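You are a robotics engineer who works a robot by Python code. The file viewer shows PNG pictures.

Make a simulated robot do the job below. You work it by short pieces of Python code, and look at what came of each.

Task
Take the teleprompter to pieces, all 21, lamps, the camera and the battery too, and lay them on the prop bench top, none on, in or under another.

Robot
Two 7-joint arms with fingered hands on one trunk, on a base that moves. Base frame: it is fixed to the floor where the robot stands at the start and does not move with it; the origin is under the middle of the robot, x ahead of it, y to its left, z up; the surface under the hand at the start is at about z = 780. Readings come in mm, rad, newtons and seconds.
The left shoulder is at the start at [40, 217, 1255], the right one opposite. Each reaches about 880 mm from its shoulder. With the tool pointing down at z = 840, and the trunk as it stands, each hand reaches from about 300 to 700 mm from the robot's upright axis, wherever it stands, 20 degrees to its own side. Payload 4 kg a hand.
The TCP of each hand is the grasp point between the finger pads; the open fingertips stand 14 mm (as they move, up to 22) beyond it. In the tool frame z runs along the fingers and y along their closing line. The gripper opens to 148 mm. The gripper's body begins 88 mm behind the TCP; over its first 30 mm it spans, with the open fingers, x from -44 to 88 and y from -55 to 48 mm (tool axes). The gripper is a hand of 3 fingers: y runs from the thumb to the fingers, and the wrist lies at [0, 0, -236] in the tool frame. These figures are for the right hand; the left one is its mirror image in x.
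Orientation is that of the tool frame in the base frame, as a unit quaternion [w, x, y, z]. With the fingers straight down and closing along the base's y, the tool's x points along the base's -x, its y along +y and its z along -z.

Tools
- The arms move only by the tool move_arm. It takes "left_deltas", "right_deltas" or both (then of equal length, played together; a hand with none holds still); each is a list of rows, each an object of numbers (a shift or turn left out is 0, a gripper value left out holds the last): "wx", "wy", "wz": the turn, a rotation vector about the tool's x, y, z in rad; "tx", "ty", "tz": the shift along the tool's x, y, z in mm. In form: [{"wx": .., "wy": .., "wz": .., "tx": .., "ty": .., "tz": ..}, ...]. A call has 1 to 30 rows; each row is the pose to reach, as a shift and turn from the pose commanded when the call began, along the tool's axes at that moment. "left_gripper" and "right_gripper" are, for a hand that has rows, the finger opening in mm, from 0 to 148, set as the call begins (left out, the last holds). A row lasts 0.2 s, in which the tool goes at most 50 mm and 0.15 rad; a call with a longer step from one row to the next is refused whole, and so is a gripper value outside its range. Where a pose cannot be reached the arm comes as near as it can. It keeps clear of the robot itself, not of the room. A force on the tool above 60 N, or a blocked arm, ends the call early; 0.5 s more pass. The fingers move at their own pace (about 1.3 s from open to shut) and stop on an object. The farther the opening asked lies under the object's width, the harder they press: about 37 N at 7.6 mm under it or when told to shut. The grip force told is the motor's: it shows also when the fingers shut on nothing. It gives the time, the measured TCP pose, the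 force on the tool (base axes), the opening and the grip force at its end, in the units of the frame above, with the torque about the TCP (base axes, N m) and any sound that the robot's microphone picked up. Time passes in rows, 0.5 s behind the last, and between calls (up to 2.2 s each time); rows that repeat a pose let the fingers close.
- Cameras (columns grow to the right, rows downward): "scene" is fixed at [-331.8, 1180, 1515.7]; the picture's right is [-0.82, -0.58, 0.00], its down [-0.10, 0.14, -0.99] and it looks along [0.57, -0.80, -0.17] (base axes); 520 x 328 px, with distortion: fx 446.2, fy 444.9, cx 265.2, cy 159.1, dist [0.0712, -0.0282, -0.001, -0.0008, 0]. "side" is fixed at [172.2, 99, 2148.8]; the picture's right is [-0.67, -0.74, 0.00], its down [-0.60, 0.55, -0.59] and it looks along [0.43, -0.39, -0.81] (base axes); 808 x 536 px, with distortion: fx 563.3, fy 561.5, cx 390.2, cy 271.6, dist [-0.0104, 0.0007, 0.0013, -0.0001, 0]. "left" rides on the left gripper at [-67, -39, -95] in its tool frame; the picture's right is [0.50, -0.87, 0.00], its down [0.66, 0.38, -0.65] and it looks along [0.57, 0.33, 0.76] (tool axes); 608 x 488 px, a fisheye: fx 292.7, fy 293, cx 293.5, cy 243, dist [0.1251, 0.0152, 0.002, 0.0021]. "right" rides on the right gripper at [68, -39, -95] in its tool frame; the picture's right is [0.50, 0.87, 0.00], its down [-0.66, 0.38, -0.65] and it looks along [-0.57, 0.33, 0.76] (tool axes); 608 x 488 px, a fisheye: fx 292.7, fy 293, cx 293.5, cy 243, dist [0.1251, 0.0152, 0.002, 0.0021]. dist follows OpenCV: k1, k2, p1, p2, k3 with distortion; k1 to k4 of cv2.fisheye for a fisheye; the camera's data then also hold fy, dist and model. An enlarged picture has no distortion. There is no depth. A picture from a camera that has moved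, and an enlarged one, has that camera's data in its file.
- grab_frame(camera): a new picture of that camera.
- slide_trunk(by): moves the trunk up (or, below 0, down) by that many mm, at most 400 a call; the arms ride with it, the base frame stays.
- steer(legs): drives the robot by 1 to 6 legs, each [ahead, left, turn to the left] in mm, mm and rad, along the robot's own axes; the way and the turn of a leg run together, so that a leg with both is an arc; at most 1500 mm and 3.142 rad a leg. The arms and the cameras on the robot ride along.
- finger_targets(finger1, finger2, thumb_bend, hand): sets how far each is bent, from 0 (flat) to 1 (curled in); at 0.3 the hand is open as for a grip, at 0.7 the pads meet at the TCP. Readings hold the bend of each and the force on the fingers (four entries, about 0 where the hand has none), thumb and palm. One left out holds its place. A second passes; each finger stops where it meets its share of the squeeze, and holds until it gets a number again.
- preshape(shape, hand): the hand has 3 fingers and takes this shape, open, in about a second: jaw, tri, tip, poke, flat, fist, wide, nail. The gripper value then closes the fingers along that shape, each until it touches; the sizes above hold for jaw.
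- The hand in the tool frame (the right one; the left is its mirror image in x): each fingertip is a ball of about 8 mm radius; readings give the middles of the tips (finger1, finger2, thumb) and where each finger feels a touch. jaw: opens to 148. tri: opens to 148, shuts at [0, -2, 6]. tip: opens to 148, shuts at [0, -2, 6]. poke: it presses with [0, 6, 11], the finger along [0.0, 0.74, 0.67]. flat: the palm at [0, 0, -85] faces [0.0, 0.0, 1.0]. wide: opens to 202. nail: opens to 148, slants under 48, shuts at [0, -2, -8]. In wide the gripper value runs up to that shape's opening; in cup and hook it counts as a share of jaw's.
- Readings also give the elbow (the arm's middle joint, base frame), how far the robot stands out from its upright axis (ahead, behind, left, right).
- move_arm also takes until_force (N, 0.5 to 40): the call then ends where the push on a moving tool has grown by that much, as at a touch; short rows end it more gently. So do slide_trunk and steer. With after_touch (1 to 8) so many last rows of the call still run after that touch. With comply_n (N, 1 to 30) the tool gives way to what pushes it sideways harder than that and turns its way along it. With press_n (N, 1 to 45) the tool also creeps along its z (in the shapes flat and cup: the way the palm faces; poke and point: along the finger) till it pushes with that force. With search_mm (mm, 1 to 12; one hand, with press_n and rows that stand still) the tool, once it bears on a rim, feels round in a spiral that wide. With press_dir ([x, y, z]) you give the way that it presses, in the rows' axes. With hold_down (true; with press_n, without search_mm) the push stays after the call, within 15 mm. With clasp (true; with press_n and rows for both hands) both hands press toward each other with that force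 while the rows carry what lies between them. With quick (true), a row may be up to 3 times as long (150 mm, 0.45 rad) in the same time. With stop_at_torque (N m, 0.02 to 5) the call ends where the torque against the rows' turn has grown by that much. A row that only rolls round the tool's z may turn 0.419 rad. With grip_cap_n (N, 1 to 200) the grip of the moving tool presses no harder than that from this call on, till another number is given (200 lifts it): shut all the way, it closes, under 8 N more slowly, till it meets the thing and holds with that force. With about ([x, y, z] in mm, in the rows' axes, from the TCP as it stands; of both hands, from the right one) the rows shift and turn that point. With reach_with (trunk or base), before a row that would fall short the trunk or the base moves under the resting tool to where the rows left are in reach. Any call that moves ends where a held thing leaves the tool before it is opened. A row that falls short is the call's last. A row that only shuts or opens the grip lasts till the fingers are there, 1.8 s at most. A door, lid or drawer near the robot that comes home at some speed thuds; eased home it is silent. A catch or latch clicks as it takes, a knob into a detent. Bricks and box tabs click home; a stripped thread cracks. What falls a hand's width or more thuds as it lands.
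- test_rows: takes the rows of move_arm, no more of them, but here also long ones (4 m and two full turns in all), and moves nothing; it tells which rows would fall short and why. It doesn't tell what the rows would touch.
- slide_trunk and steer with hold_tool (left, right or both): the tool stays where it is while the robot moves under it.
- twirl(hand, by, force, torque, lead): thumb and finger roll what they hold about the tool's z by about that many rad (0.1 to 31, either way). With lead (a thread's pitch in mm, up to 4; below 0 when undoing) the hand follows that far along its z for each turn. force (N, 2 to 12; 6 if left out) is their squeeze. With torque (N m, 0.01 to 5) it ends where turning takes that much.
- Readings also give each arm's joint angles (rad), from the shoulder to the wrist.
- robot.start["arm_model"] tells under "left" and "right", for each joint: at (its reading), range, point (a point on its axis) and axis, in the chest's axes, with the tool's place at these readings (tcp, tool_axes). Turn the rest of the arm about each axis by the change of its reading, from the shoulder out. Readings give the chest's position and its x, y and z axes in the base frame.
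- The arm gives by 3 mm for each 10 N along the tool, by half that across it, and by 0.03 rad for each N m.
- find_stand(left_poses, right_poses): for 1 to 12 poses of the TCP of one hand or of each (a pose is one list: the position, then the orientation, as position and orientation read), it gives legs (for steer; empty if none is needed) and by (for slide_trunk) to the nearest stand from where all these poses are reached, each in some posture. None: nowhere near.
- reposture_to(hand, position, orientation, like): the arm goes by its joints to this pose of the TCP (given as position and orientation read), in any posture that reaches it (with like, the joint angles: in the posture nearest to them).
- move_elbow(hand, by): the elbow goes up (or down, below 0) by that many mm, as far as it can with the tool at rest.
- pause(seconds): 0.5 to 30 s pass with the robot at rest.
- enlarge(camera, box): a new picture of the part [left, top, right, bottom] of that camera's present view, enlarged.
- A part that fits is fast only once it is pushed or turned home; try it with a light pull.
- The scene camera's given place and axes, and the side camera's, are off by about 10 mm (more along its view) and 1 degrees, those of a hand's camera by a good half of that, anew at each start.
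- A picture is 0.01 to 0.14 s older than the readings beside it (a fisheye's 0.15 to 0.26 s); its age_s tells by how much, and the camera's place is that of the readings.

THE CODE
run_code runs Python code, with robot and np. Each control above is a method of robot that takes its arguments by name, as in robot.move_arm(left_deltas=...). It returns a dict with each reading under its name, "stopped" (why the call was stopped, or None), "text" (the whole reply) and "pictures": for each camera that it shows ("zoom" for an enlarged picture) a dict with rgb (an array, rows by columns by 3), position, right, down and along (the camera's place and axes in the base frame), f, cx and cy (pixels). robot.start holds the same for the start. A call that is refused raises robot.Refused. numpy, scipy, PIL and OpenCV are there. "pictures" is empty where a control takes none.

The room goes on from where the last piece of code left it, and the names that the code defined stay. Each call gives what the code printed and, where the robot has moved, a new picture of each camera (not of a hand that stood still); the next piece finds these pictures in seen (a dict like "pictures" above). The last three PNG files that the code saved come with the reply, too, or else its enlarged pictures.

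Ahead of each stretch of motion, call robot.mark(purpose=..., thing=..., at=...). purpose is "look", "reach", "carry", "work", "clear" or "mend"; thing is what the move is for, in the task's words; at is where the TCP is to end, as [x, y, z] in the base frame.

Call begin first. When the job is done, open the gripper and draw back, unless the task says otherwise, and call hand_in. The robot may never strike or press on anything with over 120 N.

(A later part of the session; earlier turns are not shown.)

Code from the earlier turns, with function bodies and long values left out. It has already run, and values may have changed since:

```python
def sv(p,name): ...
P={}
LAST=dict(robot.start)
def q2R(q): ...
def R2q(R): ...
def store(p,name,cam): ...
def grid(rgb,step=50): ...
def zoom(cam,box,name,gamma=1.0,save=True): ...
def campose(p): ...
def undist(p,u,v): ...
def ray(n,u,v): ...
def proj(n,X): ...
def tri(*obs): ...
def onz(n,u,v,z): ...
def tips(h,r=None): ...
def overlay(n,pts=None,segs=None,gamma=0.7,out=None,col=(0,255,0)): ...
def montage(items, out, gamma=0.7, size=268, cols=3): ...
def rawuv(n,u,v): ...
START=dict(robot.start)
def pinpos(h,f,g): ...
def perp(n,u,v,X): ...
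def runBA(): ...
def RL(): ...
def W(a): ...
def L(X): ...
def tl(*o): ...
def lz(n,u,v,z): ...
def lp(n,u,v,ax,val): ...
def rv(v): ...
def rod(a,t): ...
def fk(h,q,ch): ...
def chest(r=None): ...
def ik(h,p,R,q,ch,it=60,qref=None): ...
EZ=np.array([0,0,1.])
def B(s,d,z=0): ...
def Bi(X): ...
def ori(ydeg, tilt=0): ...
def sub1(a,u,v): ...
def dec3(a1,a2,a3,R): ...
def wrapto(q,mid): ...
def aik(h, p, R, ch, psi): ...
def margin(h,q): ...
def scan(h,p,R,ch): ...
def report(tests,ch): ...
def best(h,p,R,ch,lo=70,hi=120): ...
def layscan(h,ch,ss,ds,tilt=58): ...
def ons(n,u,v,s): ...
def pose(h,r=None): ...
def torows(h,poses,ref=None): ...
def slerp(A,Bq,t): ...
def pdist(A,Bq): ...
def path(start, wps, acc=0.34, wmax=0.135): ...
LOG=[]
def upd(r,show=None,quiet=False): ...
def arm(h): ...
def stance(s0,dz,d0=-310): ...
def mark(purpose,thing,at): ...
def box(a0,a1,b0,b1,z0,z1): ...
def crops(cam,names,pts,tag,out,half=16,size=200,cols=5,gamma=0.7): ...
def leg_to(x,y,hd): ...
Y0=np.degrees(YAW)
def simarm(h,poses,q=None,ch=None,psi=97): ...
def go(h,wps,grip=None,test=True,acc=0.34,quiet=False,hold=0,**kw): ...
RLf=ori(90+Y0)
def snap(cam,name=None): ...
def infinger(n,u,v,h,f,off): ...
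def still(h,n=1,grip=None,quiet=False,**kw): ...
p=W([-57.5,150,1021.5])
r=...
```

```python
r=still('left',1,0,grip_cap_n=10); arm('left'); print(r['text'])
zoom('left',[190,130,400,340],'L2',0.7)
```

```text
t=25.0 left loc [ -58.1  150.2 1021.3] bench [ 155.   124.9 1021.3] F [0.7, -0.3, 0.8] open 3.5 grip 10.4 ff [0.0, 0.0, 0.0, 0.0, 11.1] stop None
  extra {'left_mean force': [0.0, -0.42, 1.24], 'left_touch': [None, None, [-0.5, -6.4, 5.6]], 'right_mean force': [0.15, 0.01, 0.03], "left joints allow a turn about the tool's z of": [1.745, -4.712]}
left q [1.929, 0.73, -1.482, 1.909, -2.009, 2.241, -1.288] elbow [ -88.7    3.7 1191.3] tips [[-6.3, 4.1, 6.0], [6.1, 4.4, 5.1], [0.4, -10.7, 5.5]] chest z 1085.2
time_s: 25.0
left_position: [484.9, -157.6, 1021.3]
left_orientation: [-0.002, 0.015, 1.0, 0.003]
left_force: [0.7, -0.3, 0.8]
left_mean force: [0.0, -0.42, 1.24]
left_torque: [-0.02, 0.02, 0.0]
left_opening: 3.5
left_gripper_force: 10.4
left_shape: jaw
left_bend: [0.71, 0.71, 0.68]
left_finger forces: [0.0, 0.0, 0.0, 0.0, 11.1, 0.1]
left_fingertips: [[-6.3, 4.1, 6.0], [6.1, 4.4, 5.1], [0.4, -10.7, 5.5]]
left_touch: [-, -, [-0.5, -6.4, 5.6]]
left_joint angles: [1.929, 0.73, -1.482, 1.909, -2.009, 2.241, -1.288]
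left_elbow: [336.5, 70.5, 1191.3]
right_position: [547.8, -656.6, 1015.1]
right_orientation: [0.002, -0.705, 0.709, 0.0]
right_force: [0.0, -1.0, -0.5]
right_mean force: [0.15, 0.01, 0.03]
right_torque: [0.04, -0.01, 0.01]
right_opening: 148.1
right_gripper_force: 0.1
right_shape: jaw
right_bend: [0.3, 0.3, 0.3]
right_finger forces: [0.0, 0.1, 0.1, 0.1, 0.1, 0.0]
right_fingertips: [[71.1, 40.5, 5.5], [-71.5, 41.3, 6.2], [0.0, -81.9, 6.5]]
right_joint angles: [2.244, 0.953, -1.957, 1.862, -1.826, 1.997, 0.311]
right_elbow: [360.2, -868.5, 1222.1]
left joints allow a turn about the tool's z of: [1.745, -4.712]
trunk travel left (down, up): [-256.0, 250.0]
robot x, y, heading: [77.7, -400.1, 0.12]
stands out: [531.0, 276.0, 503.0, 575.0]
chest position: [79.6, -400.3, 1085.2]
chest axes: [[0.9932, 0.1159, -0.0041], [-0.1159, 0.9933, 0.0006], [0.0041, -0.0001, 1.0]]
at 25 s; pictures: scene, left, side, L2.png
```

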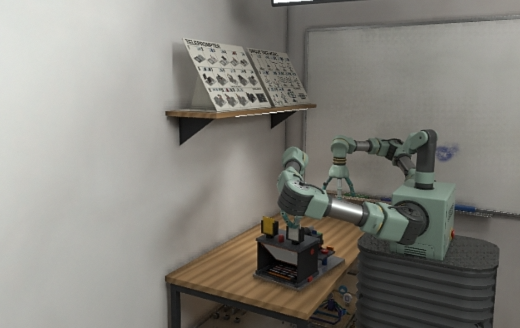

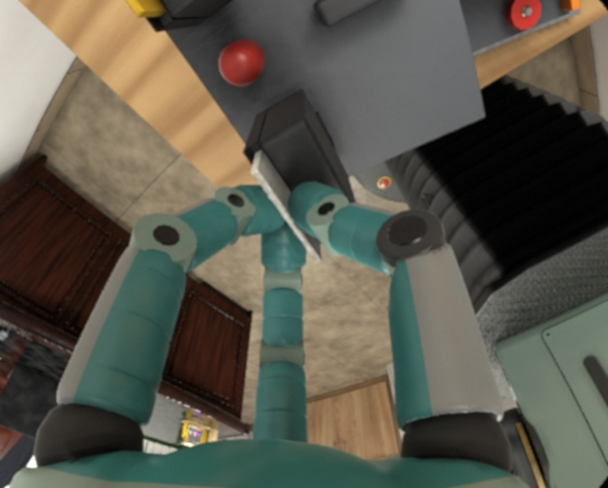

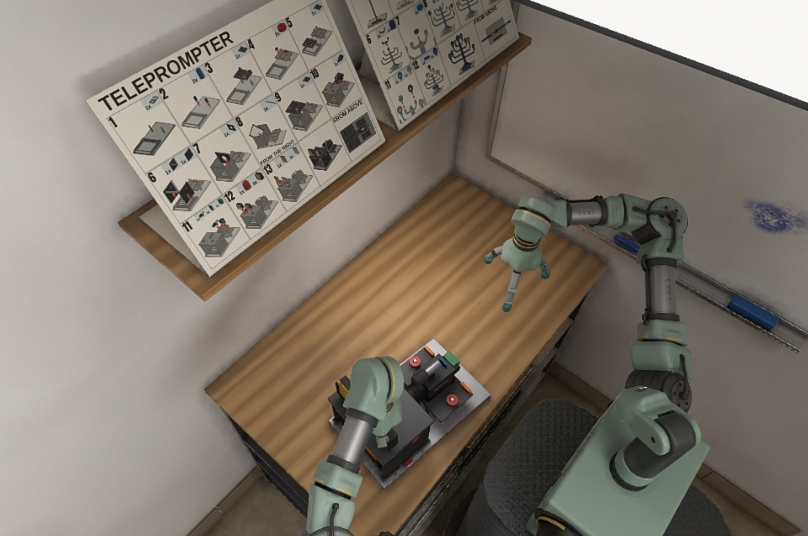

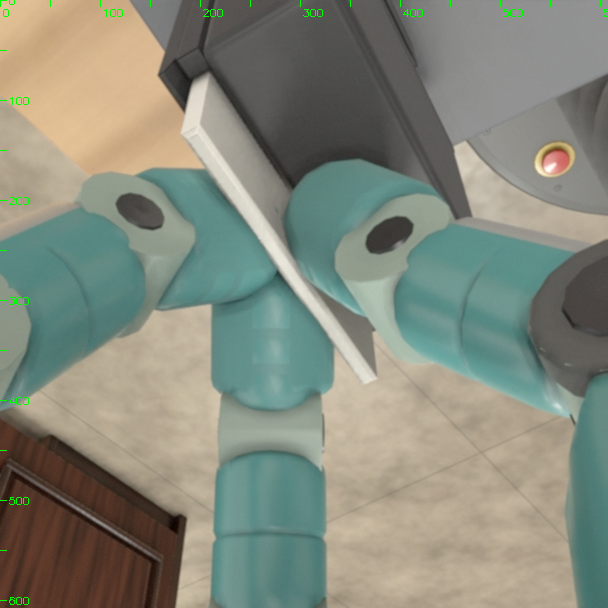

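```python
dest=B(28,300,815); mark('carry','white filter',dest)
p,R=pose('left')
r=go('left',[(p+[0,0,60],RLf,0,20)],until_force=4)
print(LAST['left_fingertips'])
zoom('left',[170,110,420,360],'L2',0.7)
zoom('scene',[260,185,330,245],'C6',0.7)
```

```text
t=27.9 left loc [ -58.5  150.6 1081.9] bench [ 154.5  124.6 1081.9] F [0.0, 0.2, -0.1] open 3.5 grip 10.2 ff [0.1, 0.0, 0.1, 0.0, 9.8] stop None
  extra {'left_touch': [None, None, [-0.1, -4.7, 5.4]], "left joints allow a turn about the tool's z of": [1.571, -4.712]}
[[-6.3, 4.1, 6.0], [6.1, 4.4, 5.1], [-0.2, -10.5, 5.6]]
at 28 s; pictures: scene, left, side, L2.png, C6.png
```

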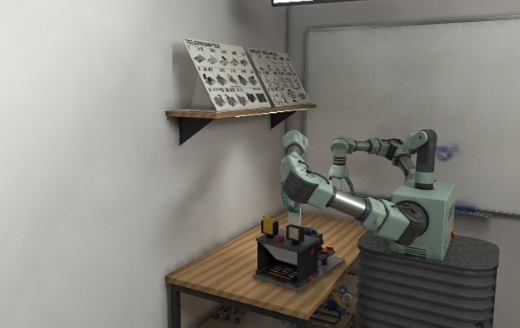

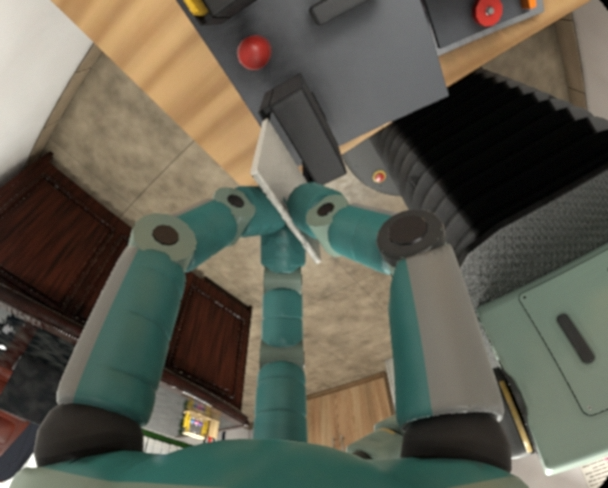

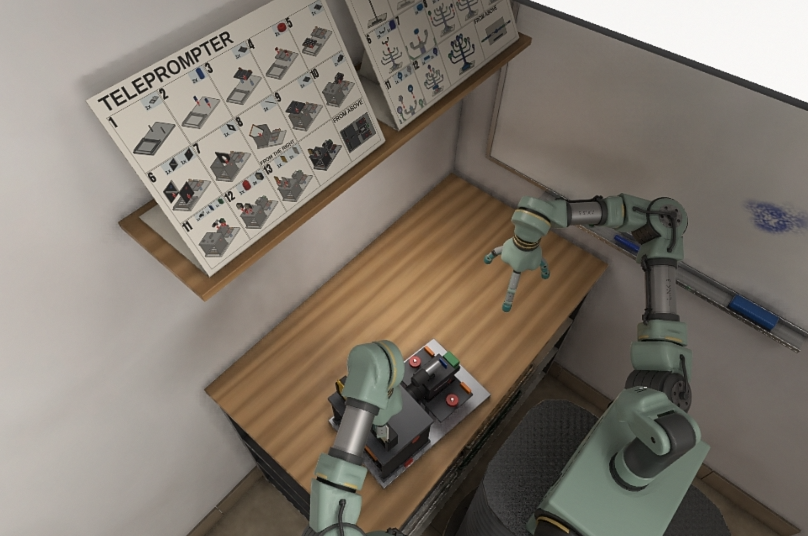

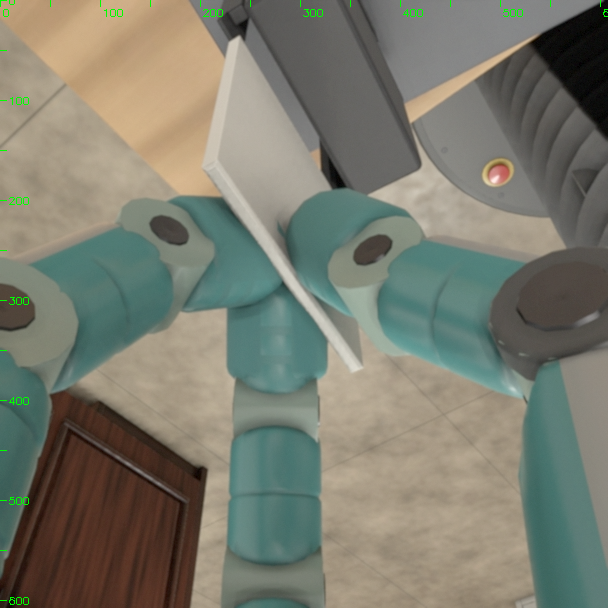

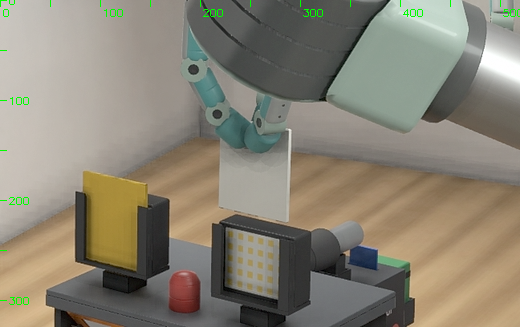

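```python
def intool(h,X):
    p,R=pose(h); return (np.array(X)-p)@R
for o in [(('L2',235,41),('C6',220,207)),(('L2',357,370),('C6',290,129))]:
    X,e=tri(*o); print(intool('left',X),e)
def handpts(h,p,R,r=(25,25,25)):
    # balls (centre, radius) covering the hand
    sx=1 if h=='right' else -1; out=[]
    for e,rt in zip(np.array([[sx*.866,.5,0],[-sx*.866,.5,0],[0,-1,0]]),r):
        rd=np.interp(rt,[8,25,82,109],[23,35,80,100]); zd=np.interp(rt,[8,25,82,109],[-6,-10,-15,-25])
        rm=np.interp(rt,[8,25,82,109],[47,55,68,78]); zm=np.interp(rt,[8,25,82,109],[-36,-39,-47,-52])
        zt=6 if rt<=82 else np.interp(rt,[82,109],[6,-12])
        J=[e*rt+[0,0,zt],e*rd+[0,0,zd],e*rm+[0,0,zm],e*39+[0,0,-90]]
        out.append((J[0],9.))
        for a,b,ra in zip(J,J[1:],(10,12,13)):
            for t in (.5,1): out.append((a+(b-a)*t,ra))
    for z,rr in((-112,52),(-140,45),(-175,42),(-236,70)): out.append((np.array([0,0,z]),rr) if z<-120 else (np.array([0,0,-125.]),50))
    out+= [(np.array([sx*78,-45,-108.]),24),(np.array([sx*50,-29,-120.]),15)]
    return np.array([p+R@c for c,_ in out]),np.array([x for _,x in out])
OB={'hood':(-98,98,24,173,792,936.5),'lampW':(-88,-27,122,151,936,1006),'lampY':(28,89,122,151,936,1021),'base':(-107.6,107.6,-180,180,780,792),
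    'camera':(-30,30,-144,18,840,952),'plate':(-88,88,-127,-17,792,857),'handle':(-6,6,47,97,936,957),'tally':(-11,11,131,153,936,965)}
def clear(C,rad,skip=()):
    Lc=L(C); o={}
    for k,b in OB.items():
        if k in skip: continue
        lo=np.array(b[0::2]);hi=np.array(b[1::2]); d=np.linalg.norm(np.maximum(0,np.maximum(lo-Lc,Lc-hi)),axis=1)-rad; o[k]=d.min()
    Bc=Bi(C); lo=np.array([0,0,700]);hi=np.array([1055,600,780]); o['table']=(np.linalg.norm(np.maximum(0,np.maximum(lo-Bc,Bc-hi)),axis=1)-rad).min()
    o['wall']=min((1075-Bc[:,0]-rad).min(),(610-Bc[:,1]-rad).min())
    lo=np.array([1010,-500,880]);hi=np.array([1080,275,950]); o['tray']=(np.linalg.norm(np.maximum(0,np.maximum(lo-Bc,Bc-hi)),axis=1)-rad).min()
    return o
def armpts(h,q,ch):
    pts=fk(h,q,ch)[2]; C=[pts[3]+(pts[5]-pts[3])*t for t in np.linspace(0,1,6)]+[pts[1]+(pts[3]-pts[1])*t for t in (.5,.75)]
    return np.array(C),np.array([85,70,55,50,55,65,60,70.])
def check(h,wps,r=(25,25,25),held=None,start=None,q=None,skip=(),verbose=False):
    ps=path(start or pose(h),wps); qs=simarm(h,ps,q); ch=chest(); res={}
    oth='left' if h=='right' else 'right'
    OC,Or=[np.concatenate(x) for x in zip(handpts(oth,*pose(oth),[LAST[oth+'_opening']/2+8]*3),armpts(oth,np.array(LAST[oth+'_joint angles']),ch))]
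    for i,((p,R),qq) in enumerate(zip(ps,qs)):
        sets={'hand':handpts(h,p,R,r)}
        if qq is not None: sets['arm']=armpts(h,qq,ch)
        if held is not None: sets['held']=(p+held@R.T,np.zeros(len(held)))
        for nm,(C,rad) in sets.items():
            o=clear(C,rad,skip); o['other']=(np.linalg.norm(C[:,None]-OC[None],axis=2)-rad[:,None]-Or[None]).min()
            for k,v in o.items():
                if v<res.get((nm,k),(1e9,))[0]: res[(nm,k)]=(v,i)
    print(len(ps),'rows;',{f'{a}-{b}':(round(v),i) for (a,b),(v,i) in res.items() if v<30})
    ok=[x for x in qs if x is not None]
    print(' unreachable',len(qs)-len(ok),'min margin',round(min(margin(h,x) for x in ok),2),'min|q6|',round(min(abs(x[5]) for x in ok),2),'max q2',round(max(x[1] for x in ok),2),'max step',round(max(np.abs(a-b).max() for a,b in zip(ok,ok[1:])),2),'end',ok[-1].round(2).tolist())
    return ps[-1],ok[-1]
def boxpts(x0,x1,y0,y1,z0,z1): return np.array([[x,y,z] for x in np.linspace(x0,x1,4) for y in(y0,y1) for z in np.linspace(z0,z1,4)])
FILT=boxpts(-28,28,-5,-1,0,65)
Rl=ori(186.6-65,52)
wps=[(W([-57,235,1085]),RLf,60),(B(15,270,930),Rl,60),(B(28,300,840),Rl,0,30)]
_=check('left',wps,(8,8,10),FILT)
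```

```text
[-27.8  -2.8  64.7] [0. 0.]
[25.9 -4.1  0.6] [0.2 0.2]
14 rows; {'held-lampW': (12, 0), 'held-table': (21, 13)}
 unreachable 0 min margin 0.57 min|q6| 1.12 max q2 1.1 max step 0.16 end [1.4, 1.0, -1.62, 1.17, -0.98, 1.12, -1.65]
at 28 s; pictures: none, as the robot has not moved
```

```python
TZ=780.
def zfor(R,held): return TZ-(held@R.T)[:,2].min()
Rl=ori(186.6-65,55); dest=B(48,300,zfor(Rl,FILT)); print(dest)
wps=[(W([-57,235,1085]),RLf,60),(B(25,285,930),Rl,60),(dest+[0,0,25],Rl,15),(dest,Rl,0,10)]
_=check('left',wps,(8,8,10),FILT)
mark('carry','white filter',dest)
r=go('left',wps); arm('left')
zoom('left',[150,60,450,360],'L2',0.7)
zoom('scene',[170,230,290,310],'C6',0.7)
```

```text
[646.5 -31.2 816.5]
15 rows; {'hand-table': (20, 14), 'held-lampW': (12, 0), 'held-table': (0, 14)}
 unreachable 0 min margin 0.59 min|q6| 1.04 max q2 1.08 max step 0.19 end [1.31, 0.98, -1.58, 1.19, -0.91, 1.04, -1.69]
t=31.8 left loc [ 97.9 282.9 817.7] bench [ 46.4 298.4 817.7] F [1.0, 0.2, 0.3] open 3.5 grip 9.6 ff [0.0, 0.1, 0.0, 0.1, 9.0] stop None
  extra {'left_touch': [None, None, [-0.2, -4.8, 4.7]], "left joints allow a turn about the tool's z of": [1.396, -4.712]}
left q [1.044, 0.969, -1.093, 1.229, -1.297, 1.196, -1.566] elbow [-154.5  -61.5  983.7] tips [[-6.3, 4.1, 6.0], [6.1, 4.4, 5.1], [0.8, -10.0, 5.2]] chest z 1085.8
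at 32 s; pictures: scene, left, side, L2.png, C6.png
```

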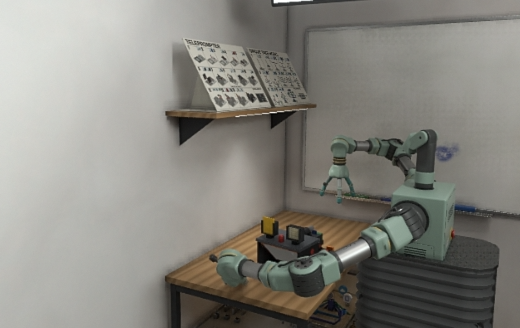

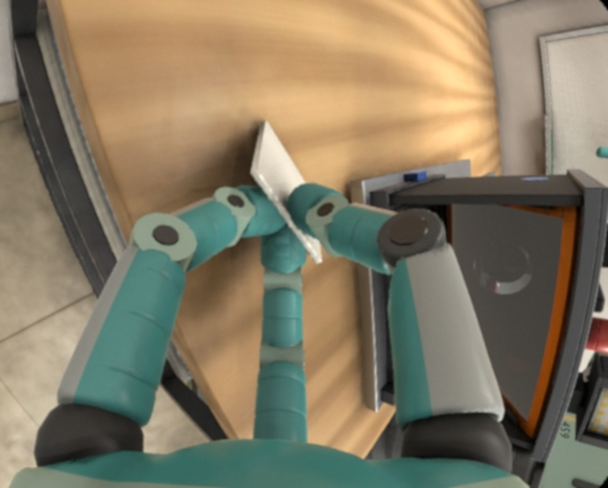

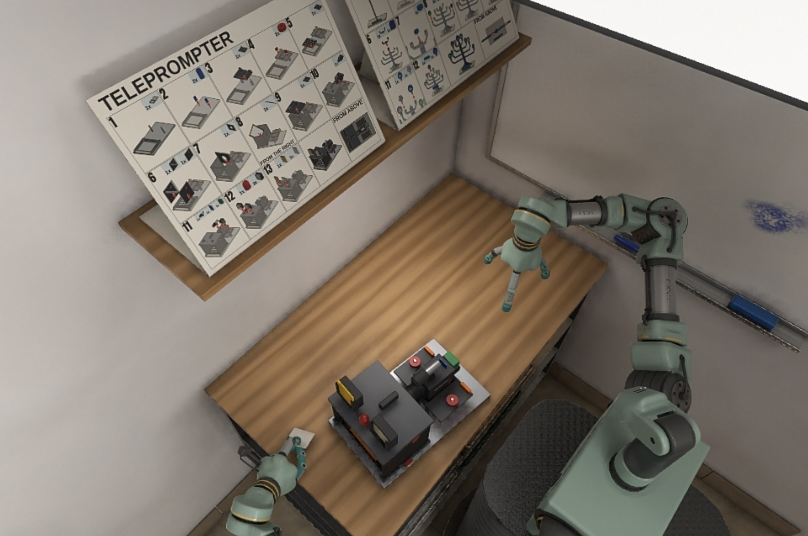

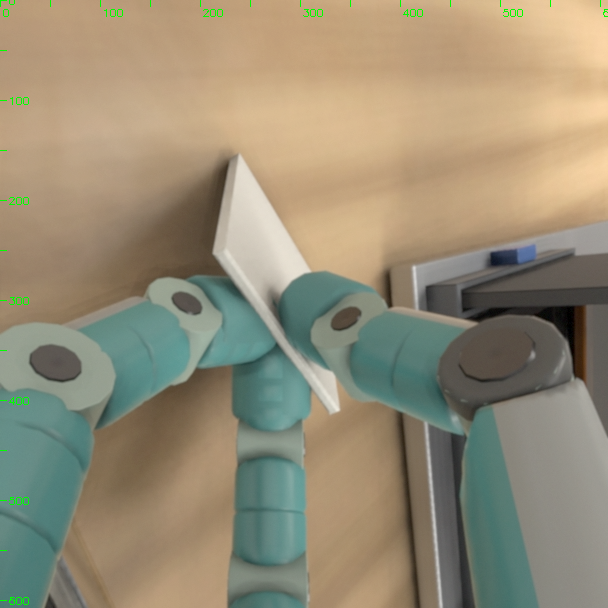

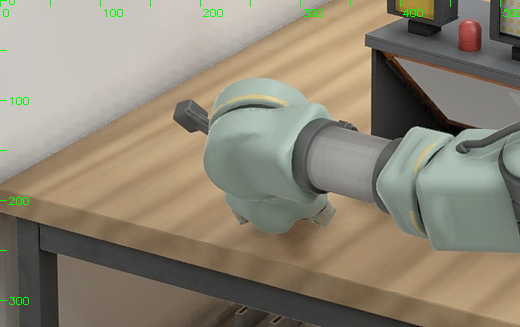

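```python
zoom('left',[340,150,608,470],'L5',0.55)
def leave(h,back=35,up=25):
    p,R=pose(h); z=R[:,2].copy(); z[2]=0; z/=np.linalg.norm(z); return p-z*back+EZ*up,R
def go(h,wps,grip=None,test=True,acc=0.34,quiet=False,hold=0,wait=0,**kw):
    st=pose(h); ps=[st]*wait+path(st,wps,acc=acc); ps+= [ps[-1]]*hold
    if len(ps)>30:
        n=int(np.ceil(len(ps)/30)); m=int(np.ceil(len(ps)/n)); chunks=[ps[i:i+m] for i in range(0,len(ps),m)]
    else: chunks=[ps]
    if test:
        idx=np.unique(np.linspace(0,len(ps)-1,min(30,len(ps))).round().astype(int))
        t=robot.test_rows(**{h+'_deltas':torows(h,[ps[i] for i in idx])})
        if 'every row is in reach' not in t['text']: raise RuntimeError(t['text'])
    for c in chunks:
        a={h+'_deltas':torows(h,c)}
        if grip is not None: a[h+'_gripper']=grip
        r=upd(robot.move_arm(**a,**kw),show=h,quiet=quiet)
        if r['stopped']: break
    return r
def upd(r,show=None,quiet=False):
    for k,v in r.items():
        if k not in('pictures','text'): LAST[k]=v
    LOG.append({k:v for k,v in r.items() if k!='pictures'})
    if not quiet:
        for h in ([show] if show else ['left','right']):
            f=LAST[h+'_finger forces']
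            print(f"t={r.get('time_s')} {h} loc",L(LAST[h+'_position']),'bench',Bi(LAST[h+'_position'])[:2],'F',r.get(h+'_mean force',LAST[h+'_force']),'open',LAST[h+'_opening'],'grip',LAST[h+'_gripper_force'],'ff',[f[0],f[1],f[4]],'stop',(r.get('stopped') or '')[:110] or None)
        extra={k:v for k,v in r.items() if k not in START and k not in('pictures','text') and 'joints allow' not in k and 'mean force' not in k and not k.startswith('stopped')}
        if extra: print('  extra',extra)
    return r
pl,Rr=leave('left')
hv=W([58,150.5,1052])
wps=[(pl,Rr,20,20),(W([70,270,1040]),ori(100,20),80),(W([58,165,1075]),RLf,25),(hv,RLf,0,25)]
_=check('left',wps,(46,46,46))
```

```text
13 rows; {'hand-lampY': (22, 12), 'hand-table': (11, 0)}
 unreachable 0 min margin 0.64 min|q6| 1.14 max q2 1.05 max step 0.4 end [2.0, 0.48, -1.67, 1.31, -2.0, 2.2, -1.65]
at 32 s; pictures: L5.png
```

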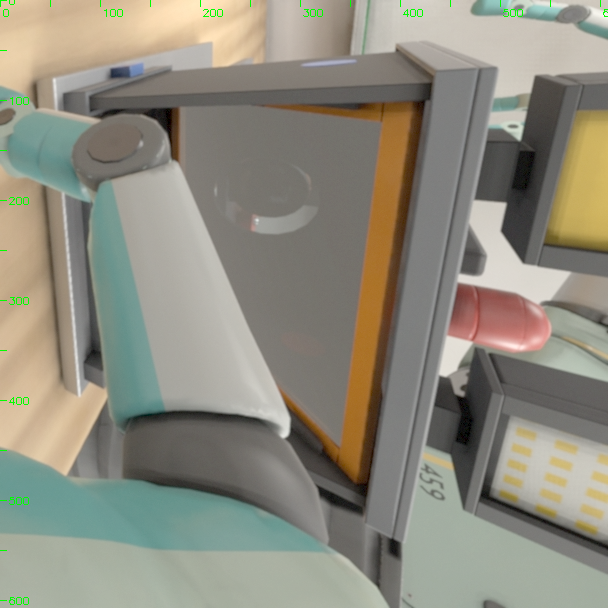

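```python
mark('clear','white filter',pl)
r=go('left',[(pl,Rr,0,20)],grip=76,wait=4)
mark('reach','yellow filter',hv)
r=go('left',[(W([70,270,1040]),ori(100,20),80),(W([58,165,1075]),RLf,25),(hv,RLf,0,25)],grip=36); arm('left')
zoom('left',[190,130,400,340],'L2',0.7)
zoom('side',[250,360,400,500],'S8',0.7)
print(proj('L2',W([[30.5,147.7,1020.5],[85.5,147.7,1020.5]])))
```

```text
t=34.6 left loc [ 78.2 310.7 842.7] bench [ 16. 283.] F [0.3, 0.2, -1.0] open 75.8 grip 0.0 ff [0.1, 0.0, 0.0] stop None
t=37.9 left loc [  59.3  151.2 1052.8] bench [171.  241.1] F [1.4, 0.9, 0.2] open 35.3 grip 0.1 ff [0.0, 0.0, 0.0] stop None
left q [2.011, 0.494, -1.67, 1.326, -1.993, 2.201, -1.648] elbow [ -14.1   37.  1226.6] tips [[-23.0, 12.6, 6.3], [22.2, 13.1, 6.0], [-0.1, -25.8, 6.2]] chest z 1084.9
[[362.6 282.9]
 [212.9  54.9]]
at 38 s; pictures: scene, left, side, L2.png, S8.png
```

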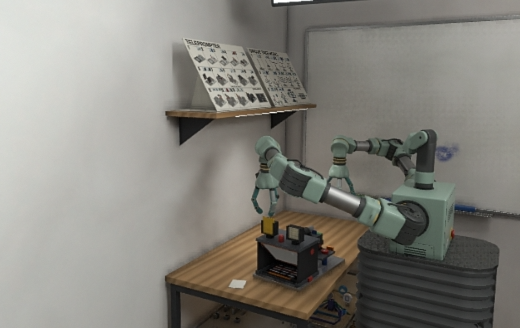

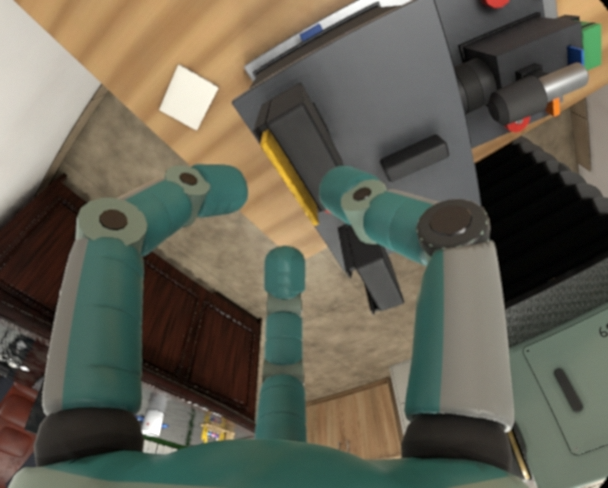

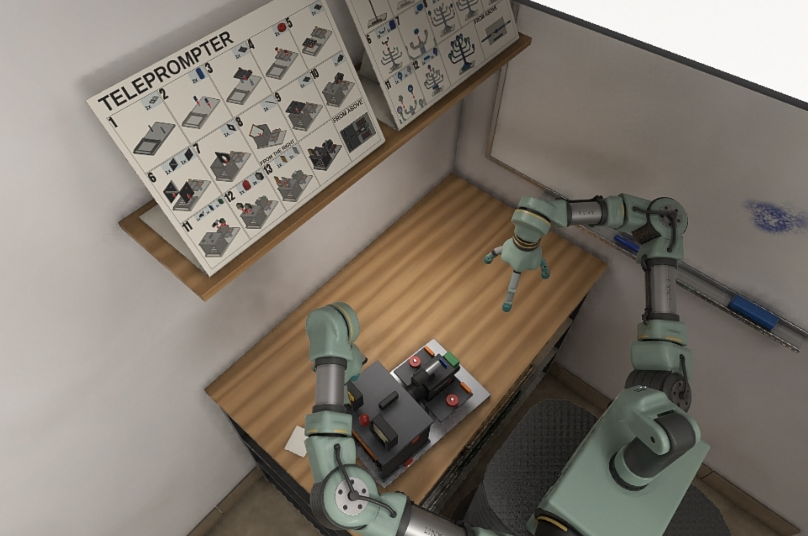

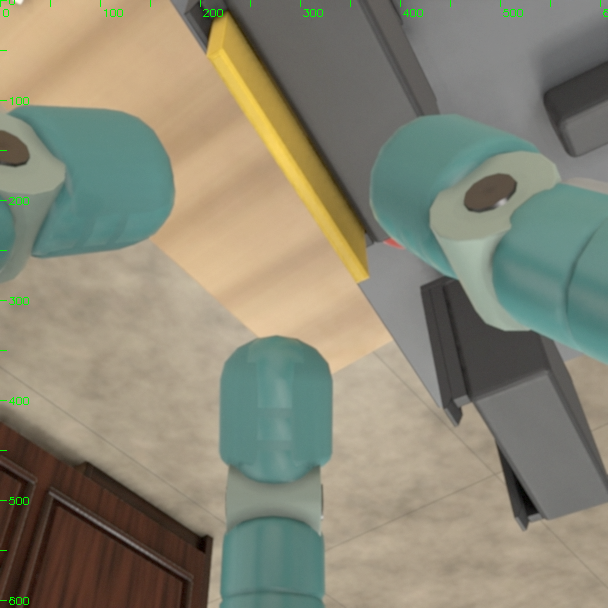

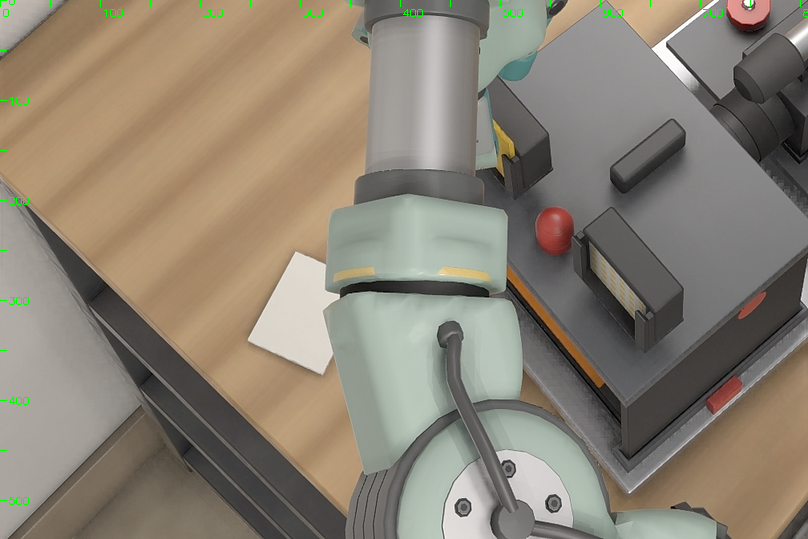

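```python
print([Bi(onz('S8',u,v,783)) for u,v in [(296,252),(249,341),(322,374)]])
p=W([58,150.7,1022.3]); mark('reach','yellow filter',p)
r=go('left',[(p,RLf,0,12)],until_force=3)
r=still('left',1,0,grip_cap_n=10)
Rl=ori(186.6-72,55); dest=B(46,222,zfor(Rl,FILT)); mark('carry','yellow filter',dest)
p,R=pose('left')
r=go('left',[(p+[0,0,58],RLf,0,20)],until_force=4)
zoom('scene',[245,185,330,245],'C6',0.7)
wps=[(W([50,235,1085]),RLf,60),(B(25,215,930),Rl,60),(dest+[0,0,25],Rl,15),(dest,Rl,0,10)]
_=check('left',wps,(8,8,10),FILT)
```

```text
[array([ 90.7, 345.2, 783. ]), array([ 31. , 325.1, 783. ]), array([ 47.1, 275.2, 783. ])]
t=39.6 left loc [  58.2  152.5 1022.8] bench [169.6 240.3] F [-0.4, -0.1, 0.2] open 35.3 grip 0.1 ff [0.1, 0.0, 1.0] stop None
  extra {'left_touch': [None, None, [1.2, -27.7, 14.9]]}
t=41.5 left loc [  58.6  151.3 1021.4] bench [170.9 240.5] F [0.26, -0.65, 1.53] open 4.4 grip 10.4 ff [0.0, 0.0, 7.6] stop None
  extra {'left_touch': [None, None, [0.0, -6.9, 5.9]]}
t=44.3 left loc [  57.7  151.6 1081.9] bench [170.5 239.6] F [0.7, 0.1, 0.5] open 4.2 grip 9.9 ff [0.0, 0.0, 8.4] stop None
  extra {'left_touch': [None, None, [0.0, -5.7, 5.4]]}
15 rows; {'hand-table': (20, 14), 'held-lampY': (4, 0), 'held-base': (29, 13), 'held-table': (0, 14)}
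 unreachable 0 min margin 0.58 min|q6| 1.07 max q2 1.21 max step 0.24 end [1.23, 1.15, -1.51, 1.45, -0.97, 1.07, -1.72]
at 44 s; pictures: scene, left, side, C6.png
```

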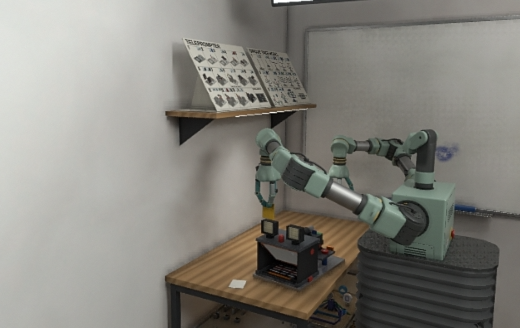

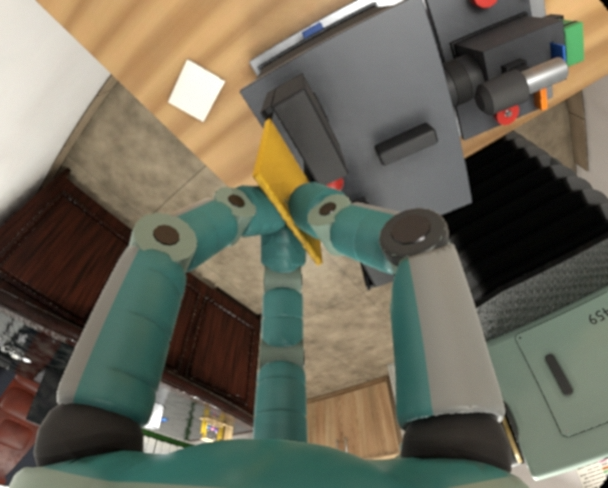

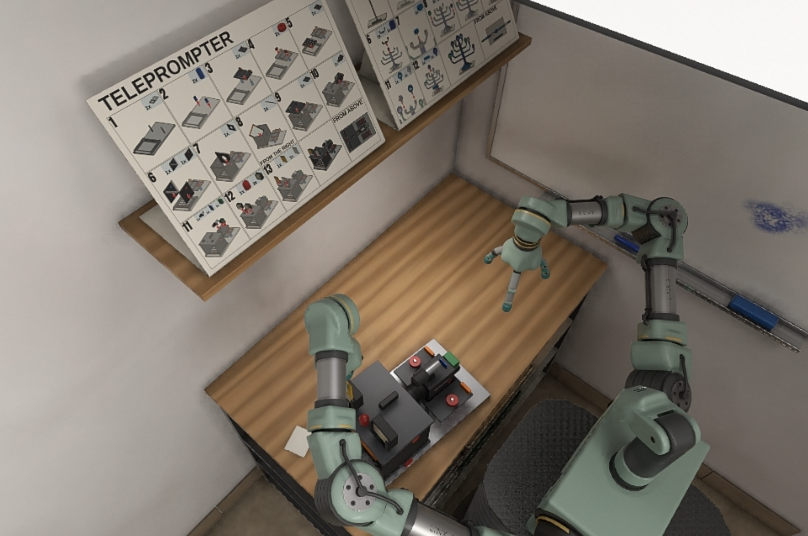

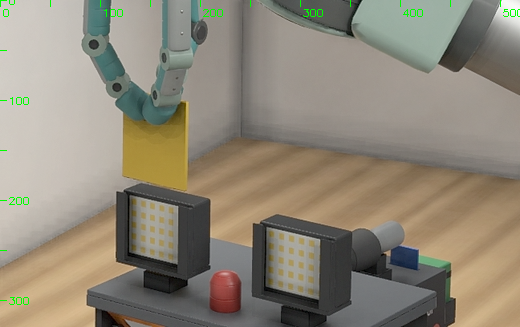

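```python
r=go('left',wps)
pl,Rr=leave('left'); mark('clear','yellow filter',pl)
r=go('left',[(pl,Rr,0,20)],grip=76,wait=4)
hv=W([-57.7,145,1040]); mark('reach','near lamp',hv)
r=go('left',[(W([-10,270,1020]),ori(98,20),80),(W([-55,165,1060]),RLf,25),(hv,RLf,0,25)],grip=68); arm('left')
zoom('left',[150,60,450,360],'L2',0.6,save=False)
overlay('L2',segs=box(-88,-27.5,123,151,956,1005.5),gamma=0.6)
zoom('side',[250,380,400,520],'S8',0.7)
```

```text
t=48.4 left loc [ 23. 272. 815.] bench [ 46.3 222.8] F [-0.1, -0.5, 0.5] open 4.2 grip 9.7 ff [0.0, 0.0, 8.3] stop None
  extra {'left_touch': [None, None, [-0.4, -5.7, 4.1]]}
t=51.7 left loc [  7.2 302.4 840.1] bench [ 13.9 211.6] F [-0.5, -0.2, -0.2] open 75.7 grip 0.1 ff [0.0, 0.0, 0.1] stop None
t=55.2 left loc [ -58.4  145.5 1038.7] bench [159.6 123.9] F [-0.2, 0.4, 0.2] open 67.5 grip 0.0 ff [0.0, 0.1, 0.0] stop None
left q [1.96, 0.712, -1.473, 1.878, -1.995, 2.269, -1.311] elbow [ -85.7    3.5 1199. ] tips [[-34.9, 21.6, 6.2], [36.1, 20.8, 6.3], [-0.2, -41.6, 5.6]] chest z 1083.1
at 55 s; pictures: scene, left, side, L2.png, S8.png
```

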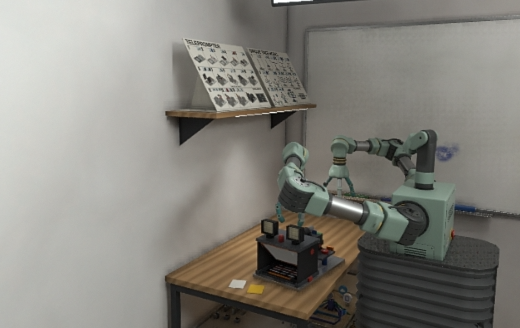

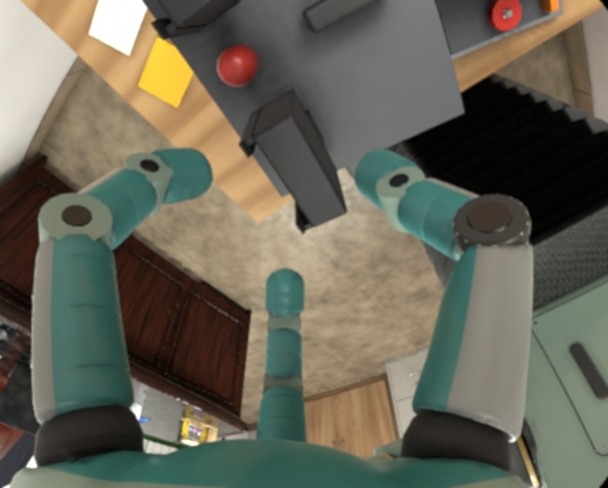

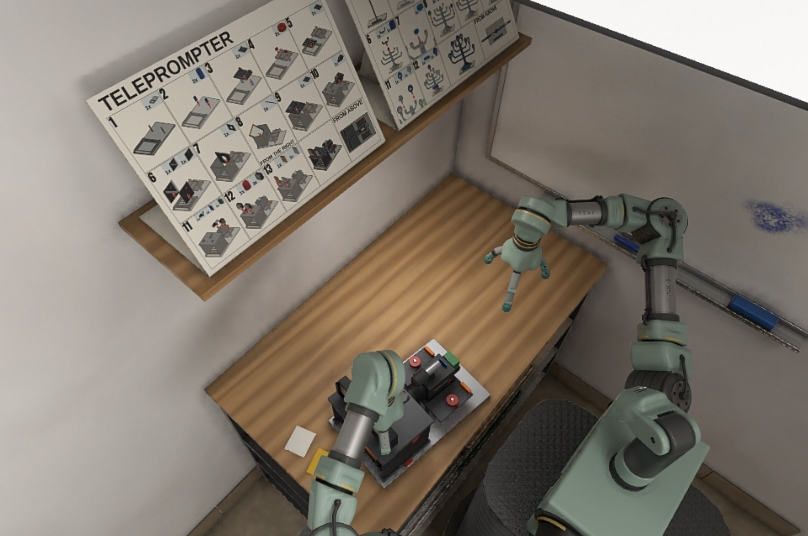

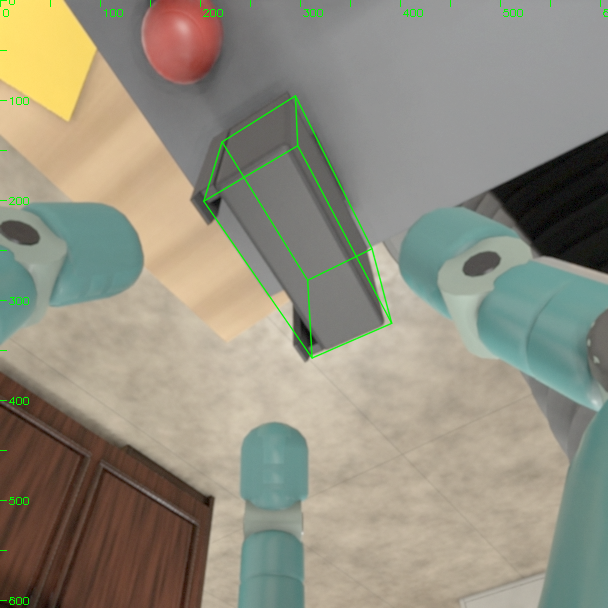

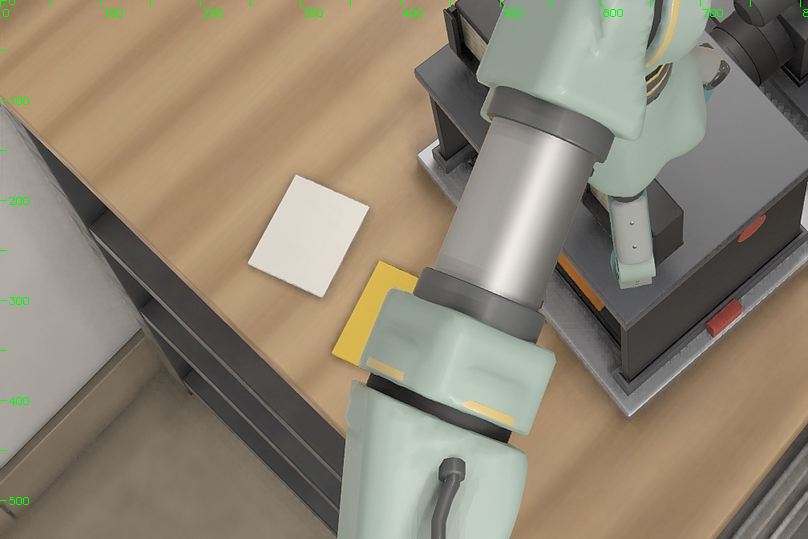

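```python
p=W([-57.7,145.3,1002.5]); mark('reach','near lamp',p)
r=go('left',[(p,RLf,0,12)],until_force=3)
if not r['stopped']:
    r=still('left',1,0,grip_cap_n=12); print(LAST['left_fingertips'])
zoom('left',[150,60,450,360],'L2',0.6)
```

```text
t=57.2 left loc [ -58.   146.2 1003.2] bench [158.9 124.4] F [0.0, -1.0, 0.9] open 67.5 grip 0.1 ff [0.0, 0.0, 0.0] stop None
t=59.1 left loc [ -56.8  146.7 1002.3] bench [158.7 125.6] F [0.05, -0.33, -0.02] open 33.8 grip 0.0 ff [0.5, 0.2, 0.6] stop None
  extra {'left_touch': [[-22.1, 5.0, 2.2], None, [0.2, -24.4, 5.8]]}
[[-15.1, 8.5, 6.1], [16.7, 9.8, 6.3], [-0.3, -30.7, 6.0]]
at 59 s; pictures: scene, left, side, L2.png
```

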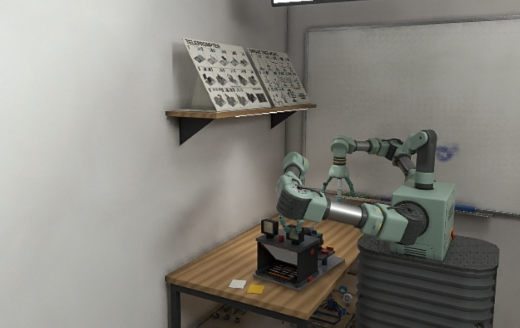

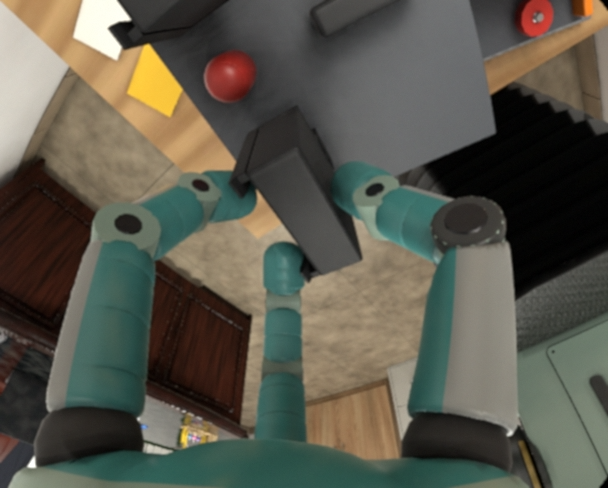

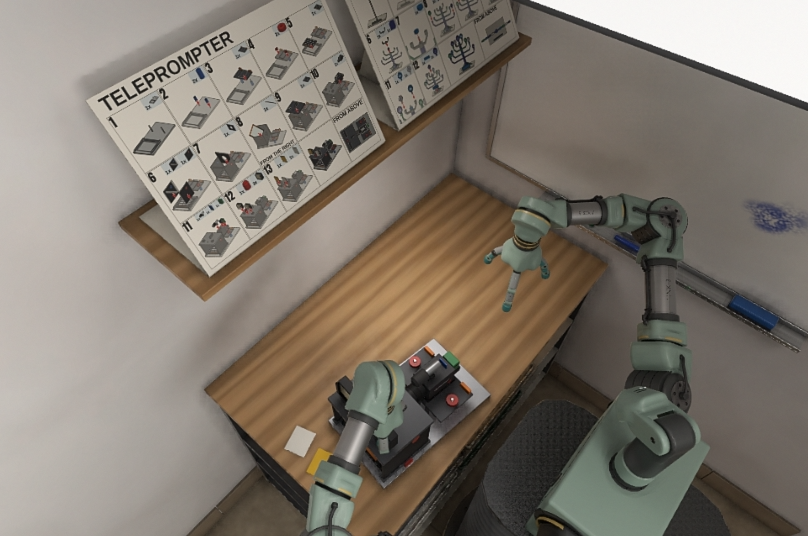

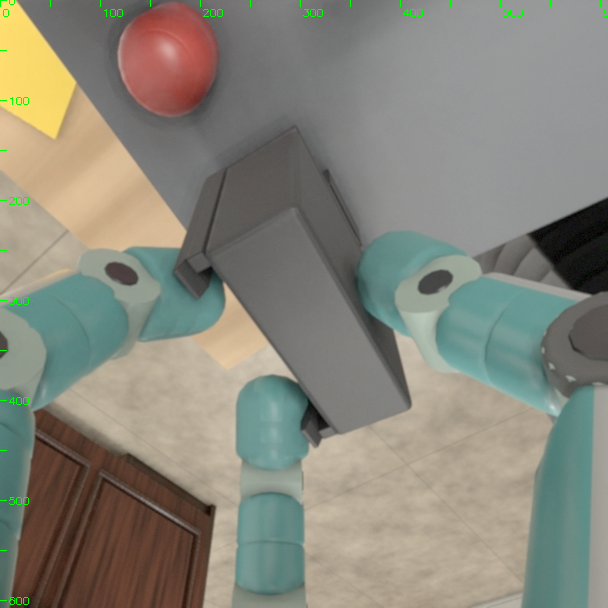

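```python
r=upd(robot.pause(seconds=0.5),show='left'); print(LAST['left_fingertips'],LAST['left_bend'])
```

```text
t=59.6 left loc [ -56.8  146.7 1002.4] bench [158.7 125.6] F [0.39, 0.52, -0.18] open 25.7 grip 0.0 ff [0.7, 0.3, 0.6] stop None
  extra {'left_touch': [[-20.8, 3.5, -1.8], None, [0.1, -24.1, 5.7]]}
[[-8.6, 6.5, 6.8], [11.4, 7.2, 5.5], [-0.3, -30.7, 6.0]] [0.68, 0.67, 0.57]
at 60 s; pictures: scene, left, side
```

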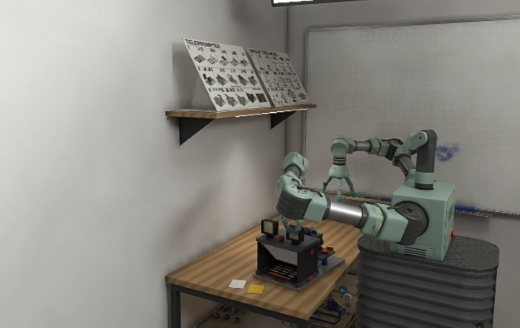

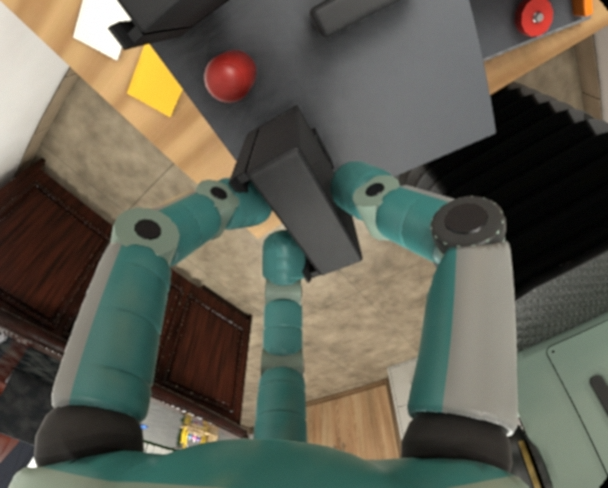

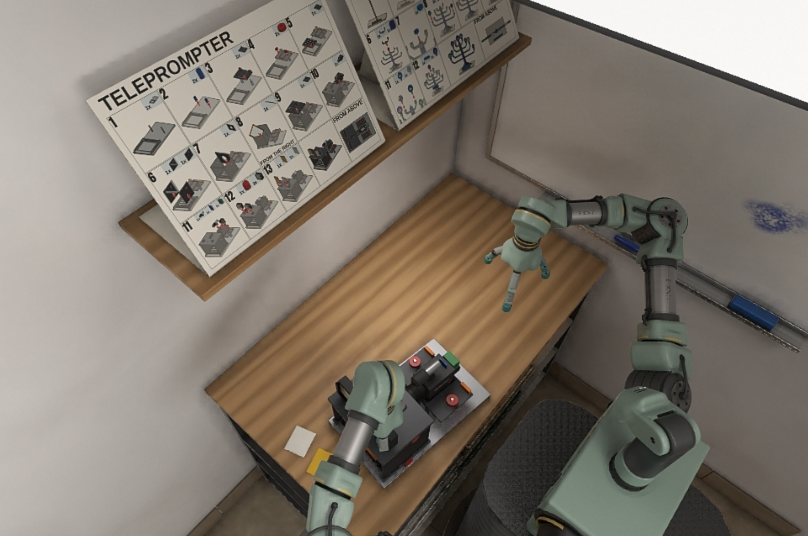

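```python
r=upd(robot.pause(seconds=0.7),show='left'); print(LAST['left_fingertips'],LAST['left_bend'])
zoom('left',[150,60,450,360],'L2',0.6)
```

```text
t=60.3 left loc [ -56.3  145.7 1001.8] bench [159.7 126. ] F [0.16, 1.48, 0.18] open 21.9 grip 12.2 ff [0.3, 0.2, 9.5] stop None
  extra {'left_touch': [[-21.3, 5.4, -4.5], None, [0.3, -24.7, 5.9]]}
[[-5.4, 4.1, 5.7], [5.4, 4.3, 4.7], [0.3, -28.9, 6.4]] [0.71, 0.7, 0.58]
at 60 s; pictures: scene, left, side, L2.png
```

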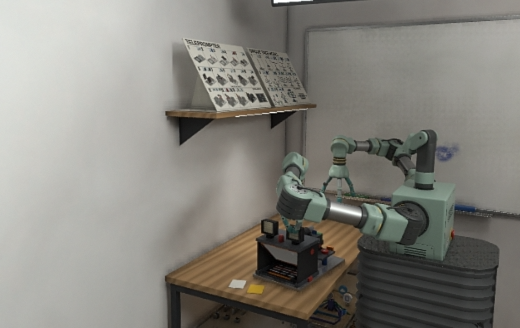

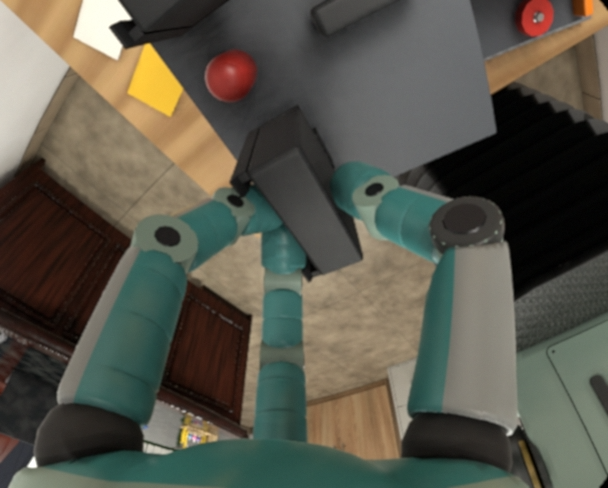

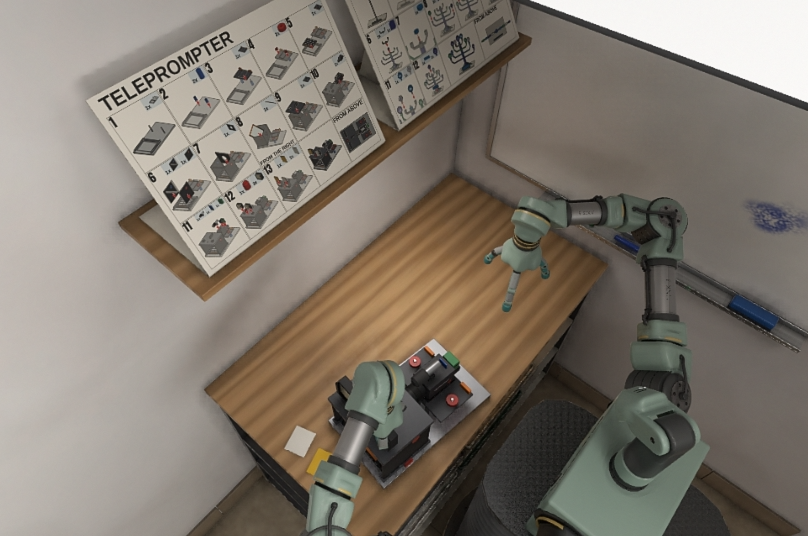

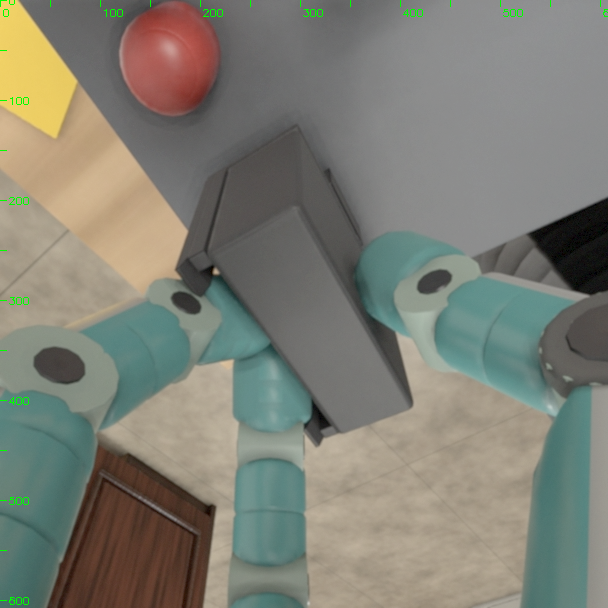

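```python
dest=B(42,140,818); mark('carry','near lamp',dest)
p,R=pose('left')
r=go('left',[(p+[0,0,30],RLf,0,15)],until_force=4); print(LAST['left_fingertips'])
zoom('left',[150,60,450,360],'L2',0.6)
zoom('scene',[270,200,325,245],'C6',0.55)
```

```text
t=61.3 left loc [ -56.3  145.8 1001.9] bench [159.6 126. ] F [0.3, -0.1, -0.4] open 21.8 grip 12.3 ff [0.2, 0.1, 10.7] stop stopped in row 2 (left hand): the force on the tool changed by as much as was asked; the commanded pose now li
  extra {'left_touch': [None, None, [0.3, -24.6, 6.3]], 'heard': 'pop'}
[[-5.4, 4.1, 5.7], [5.4, 4.3, 4.7], [0.3, -28.9, 6.4]]
at 61 s; pictures: scene, side, L2.png, C6.png
```

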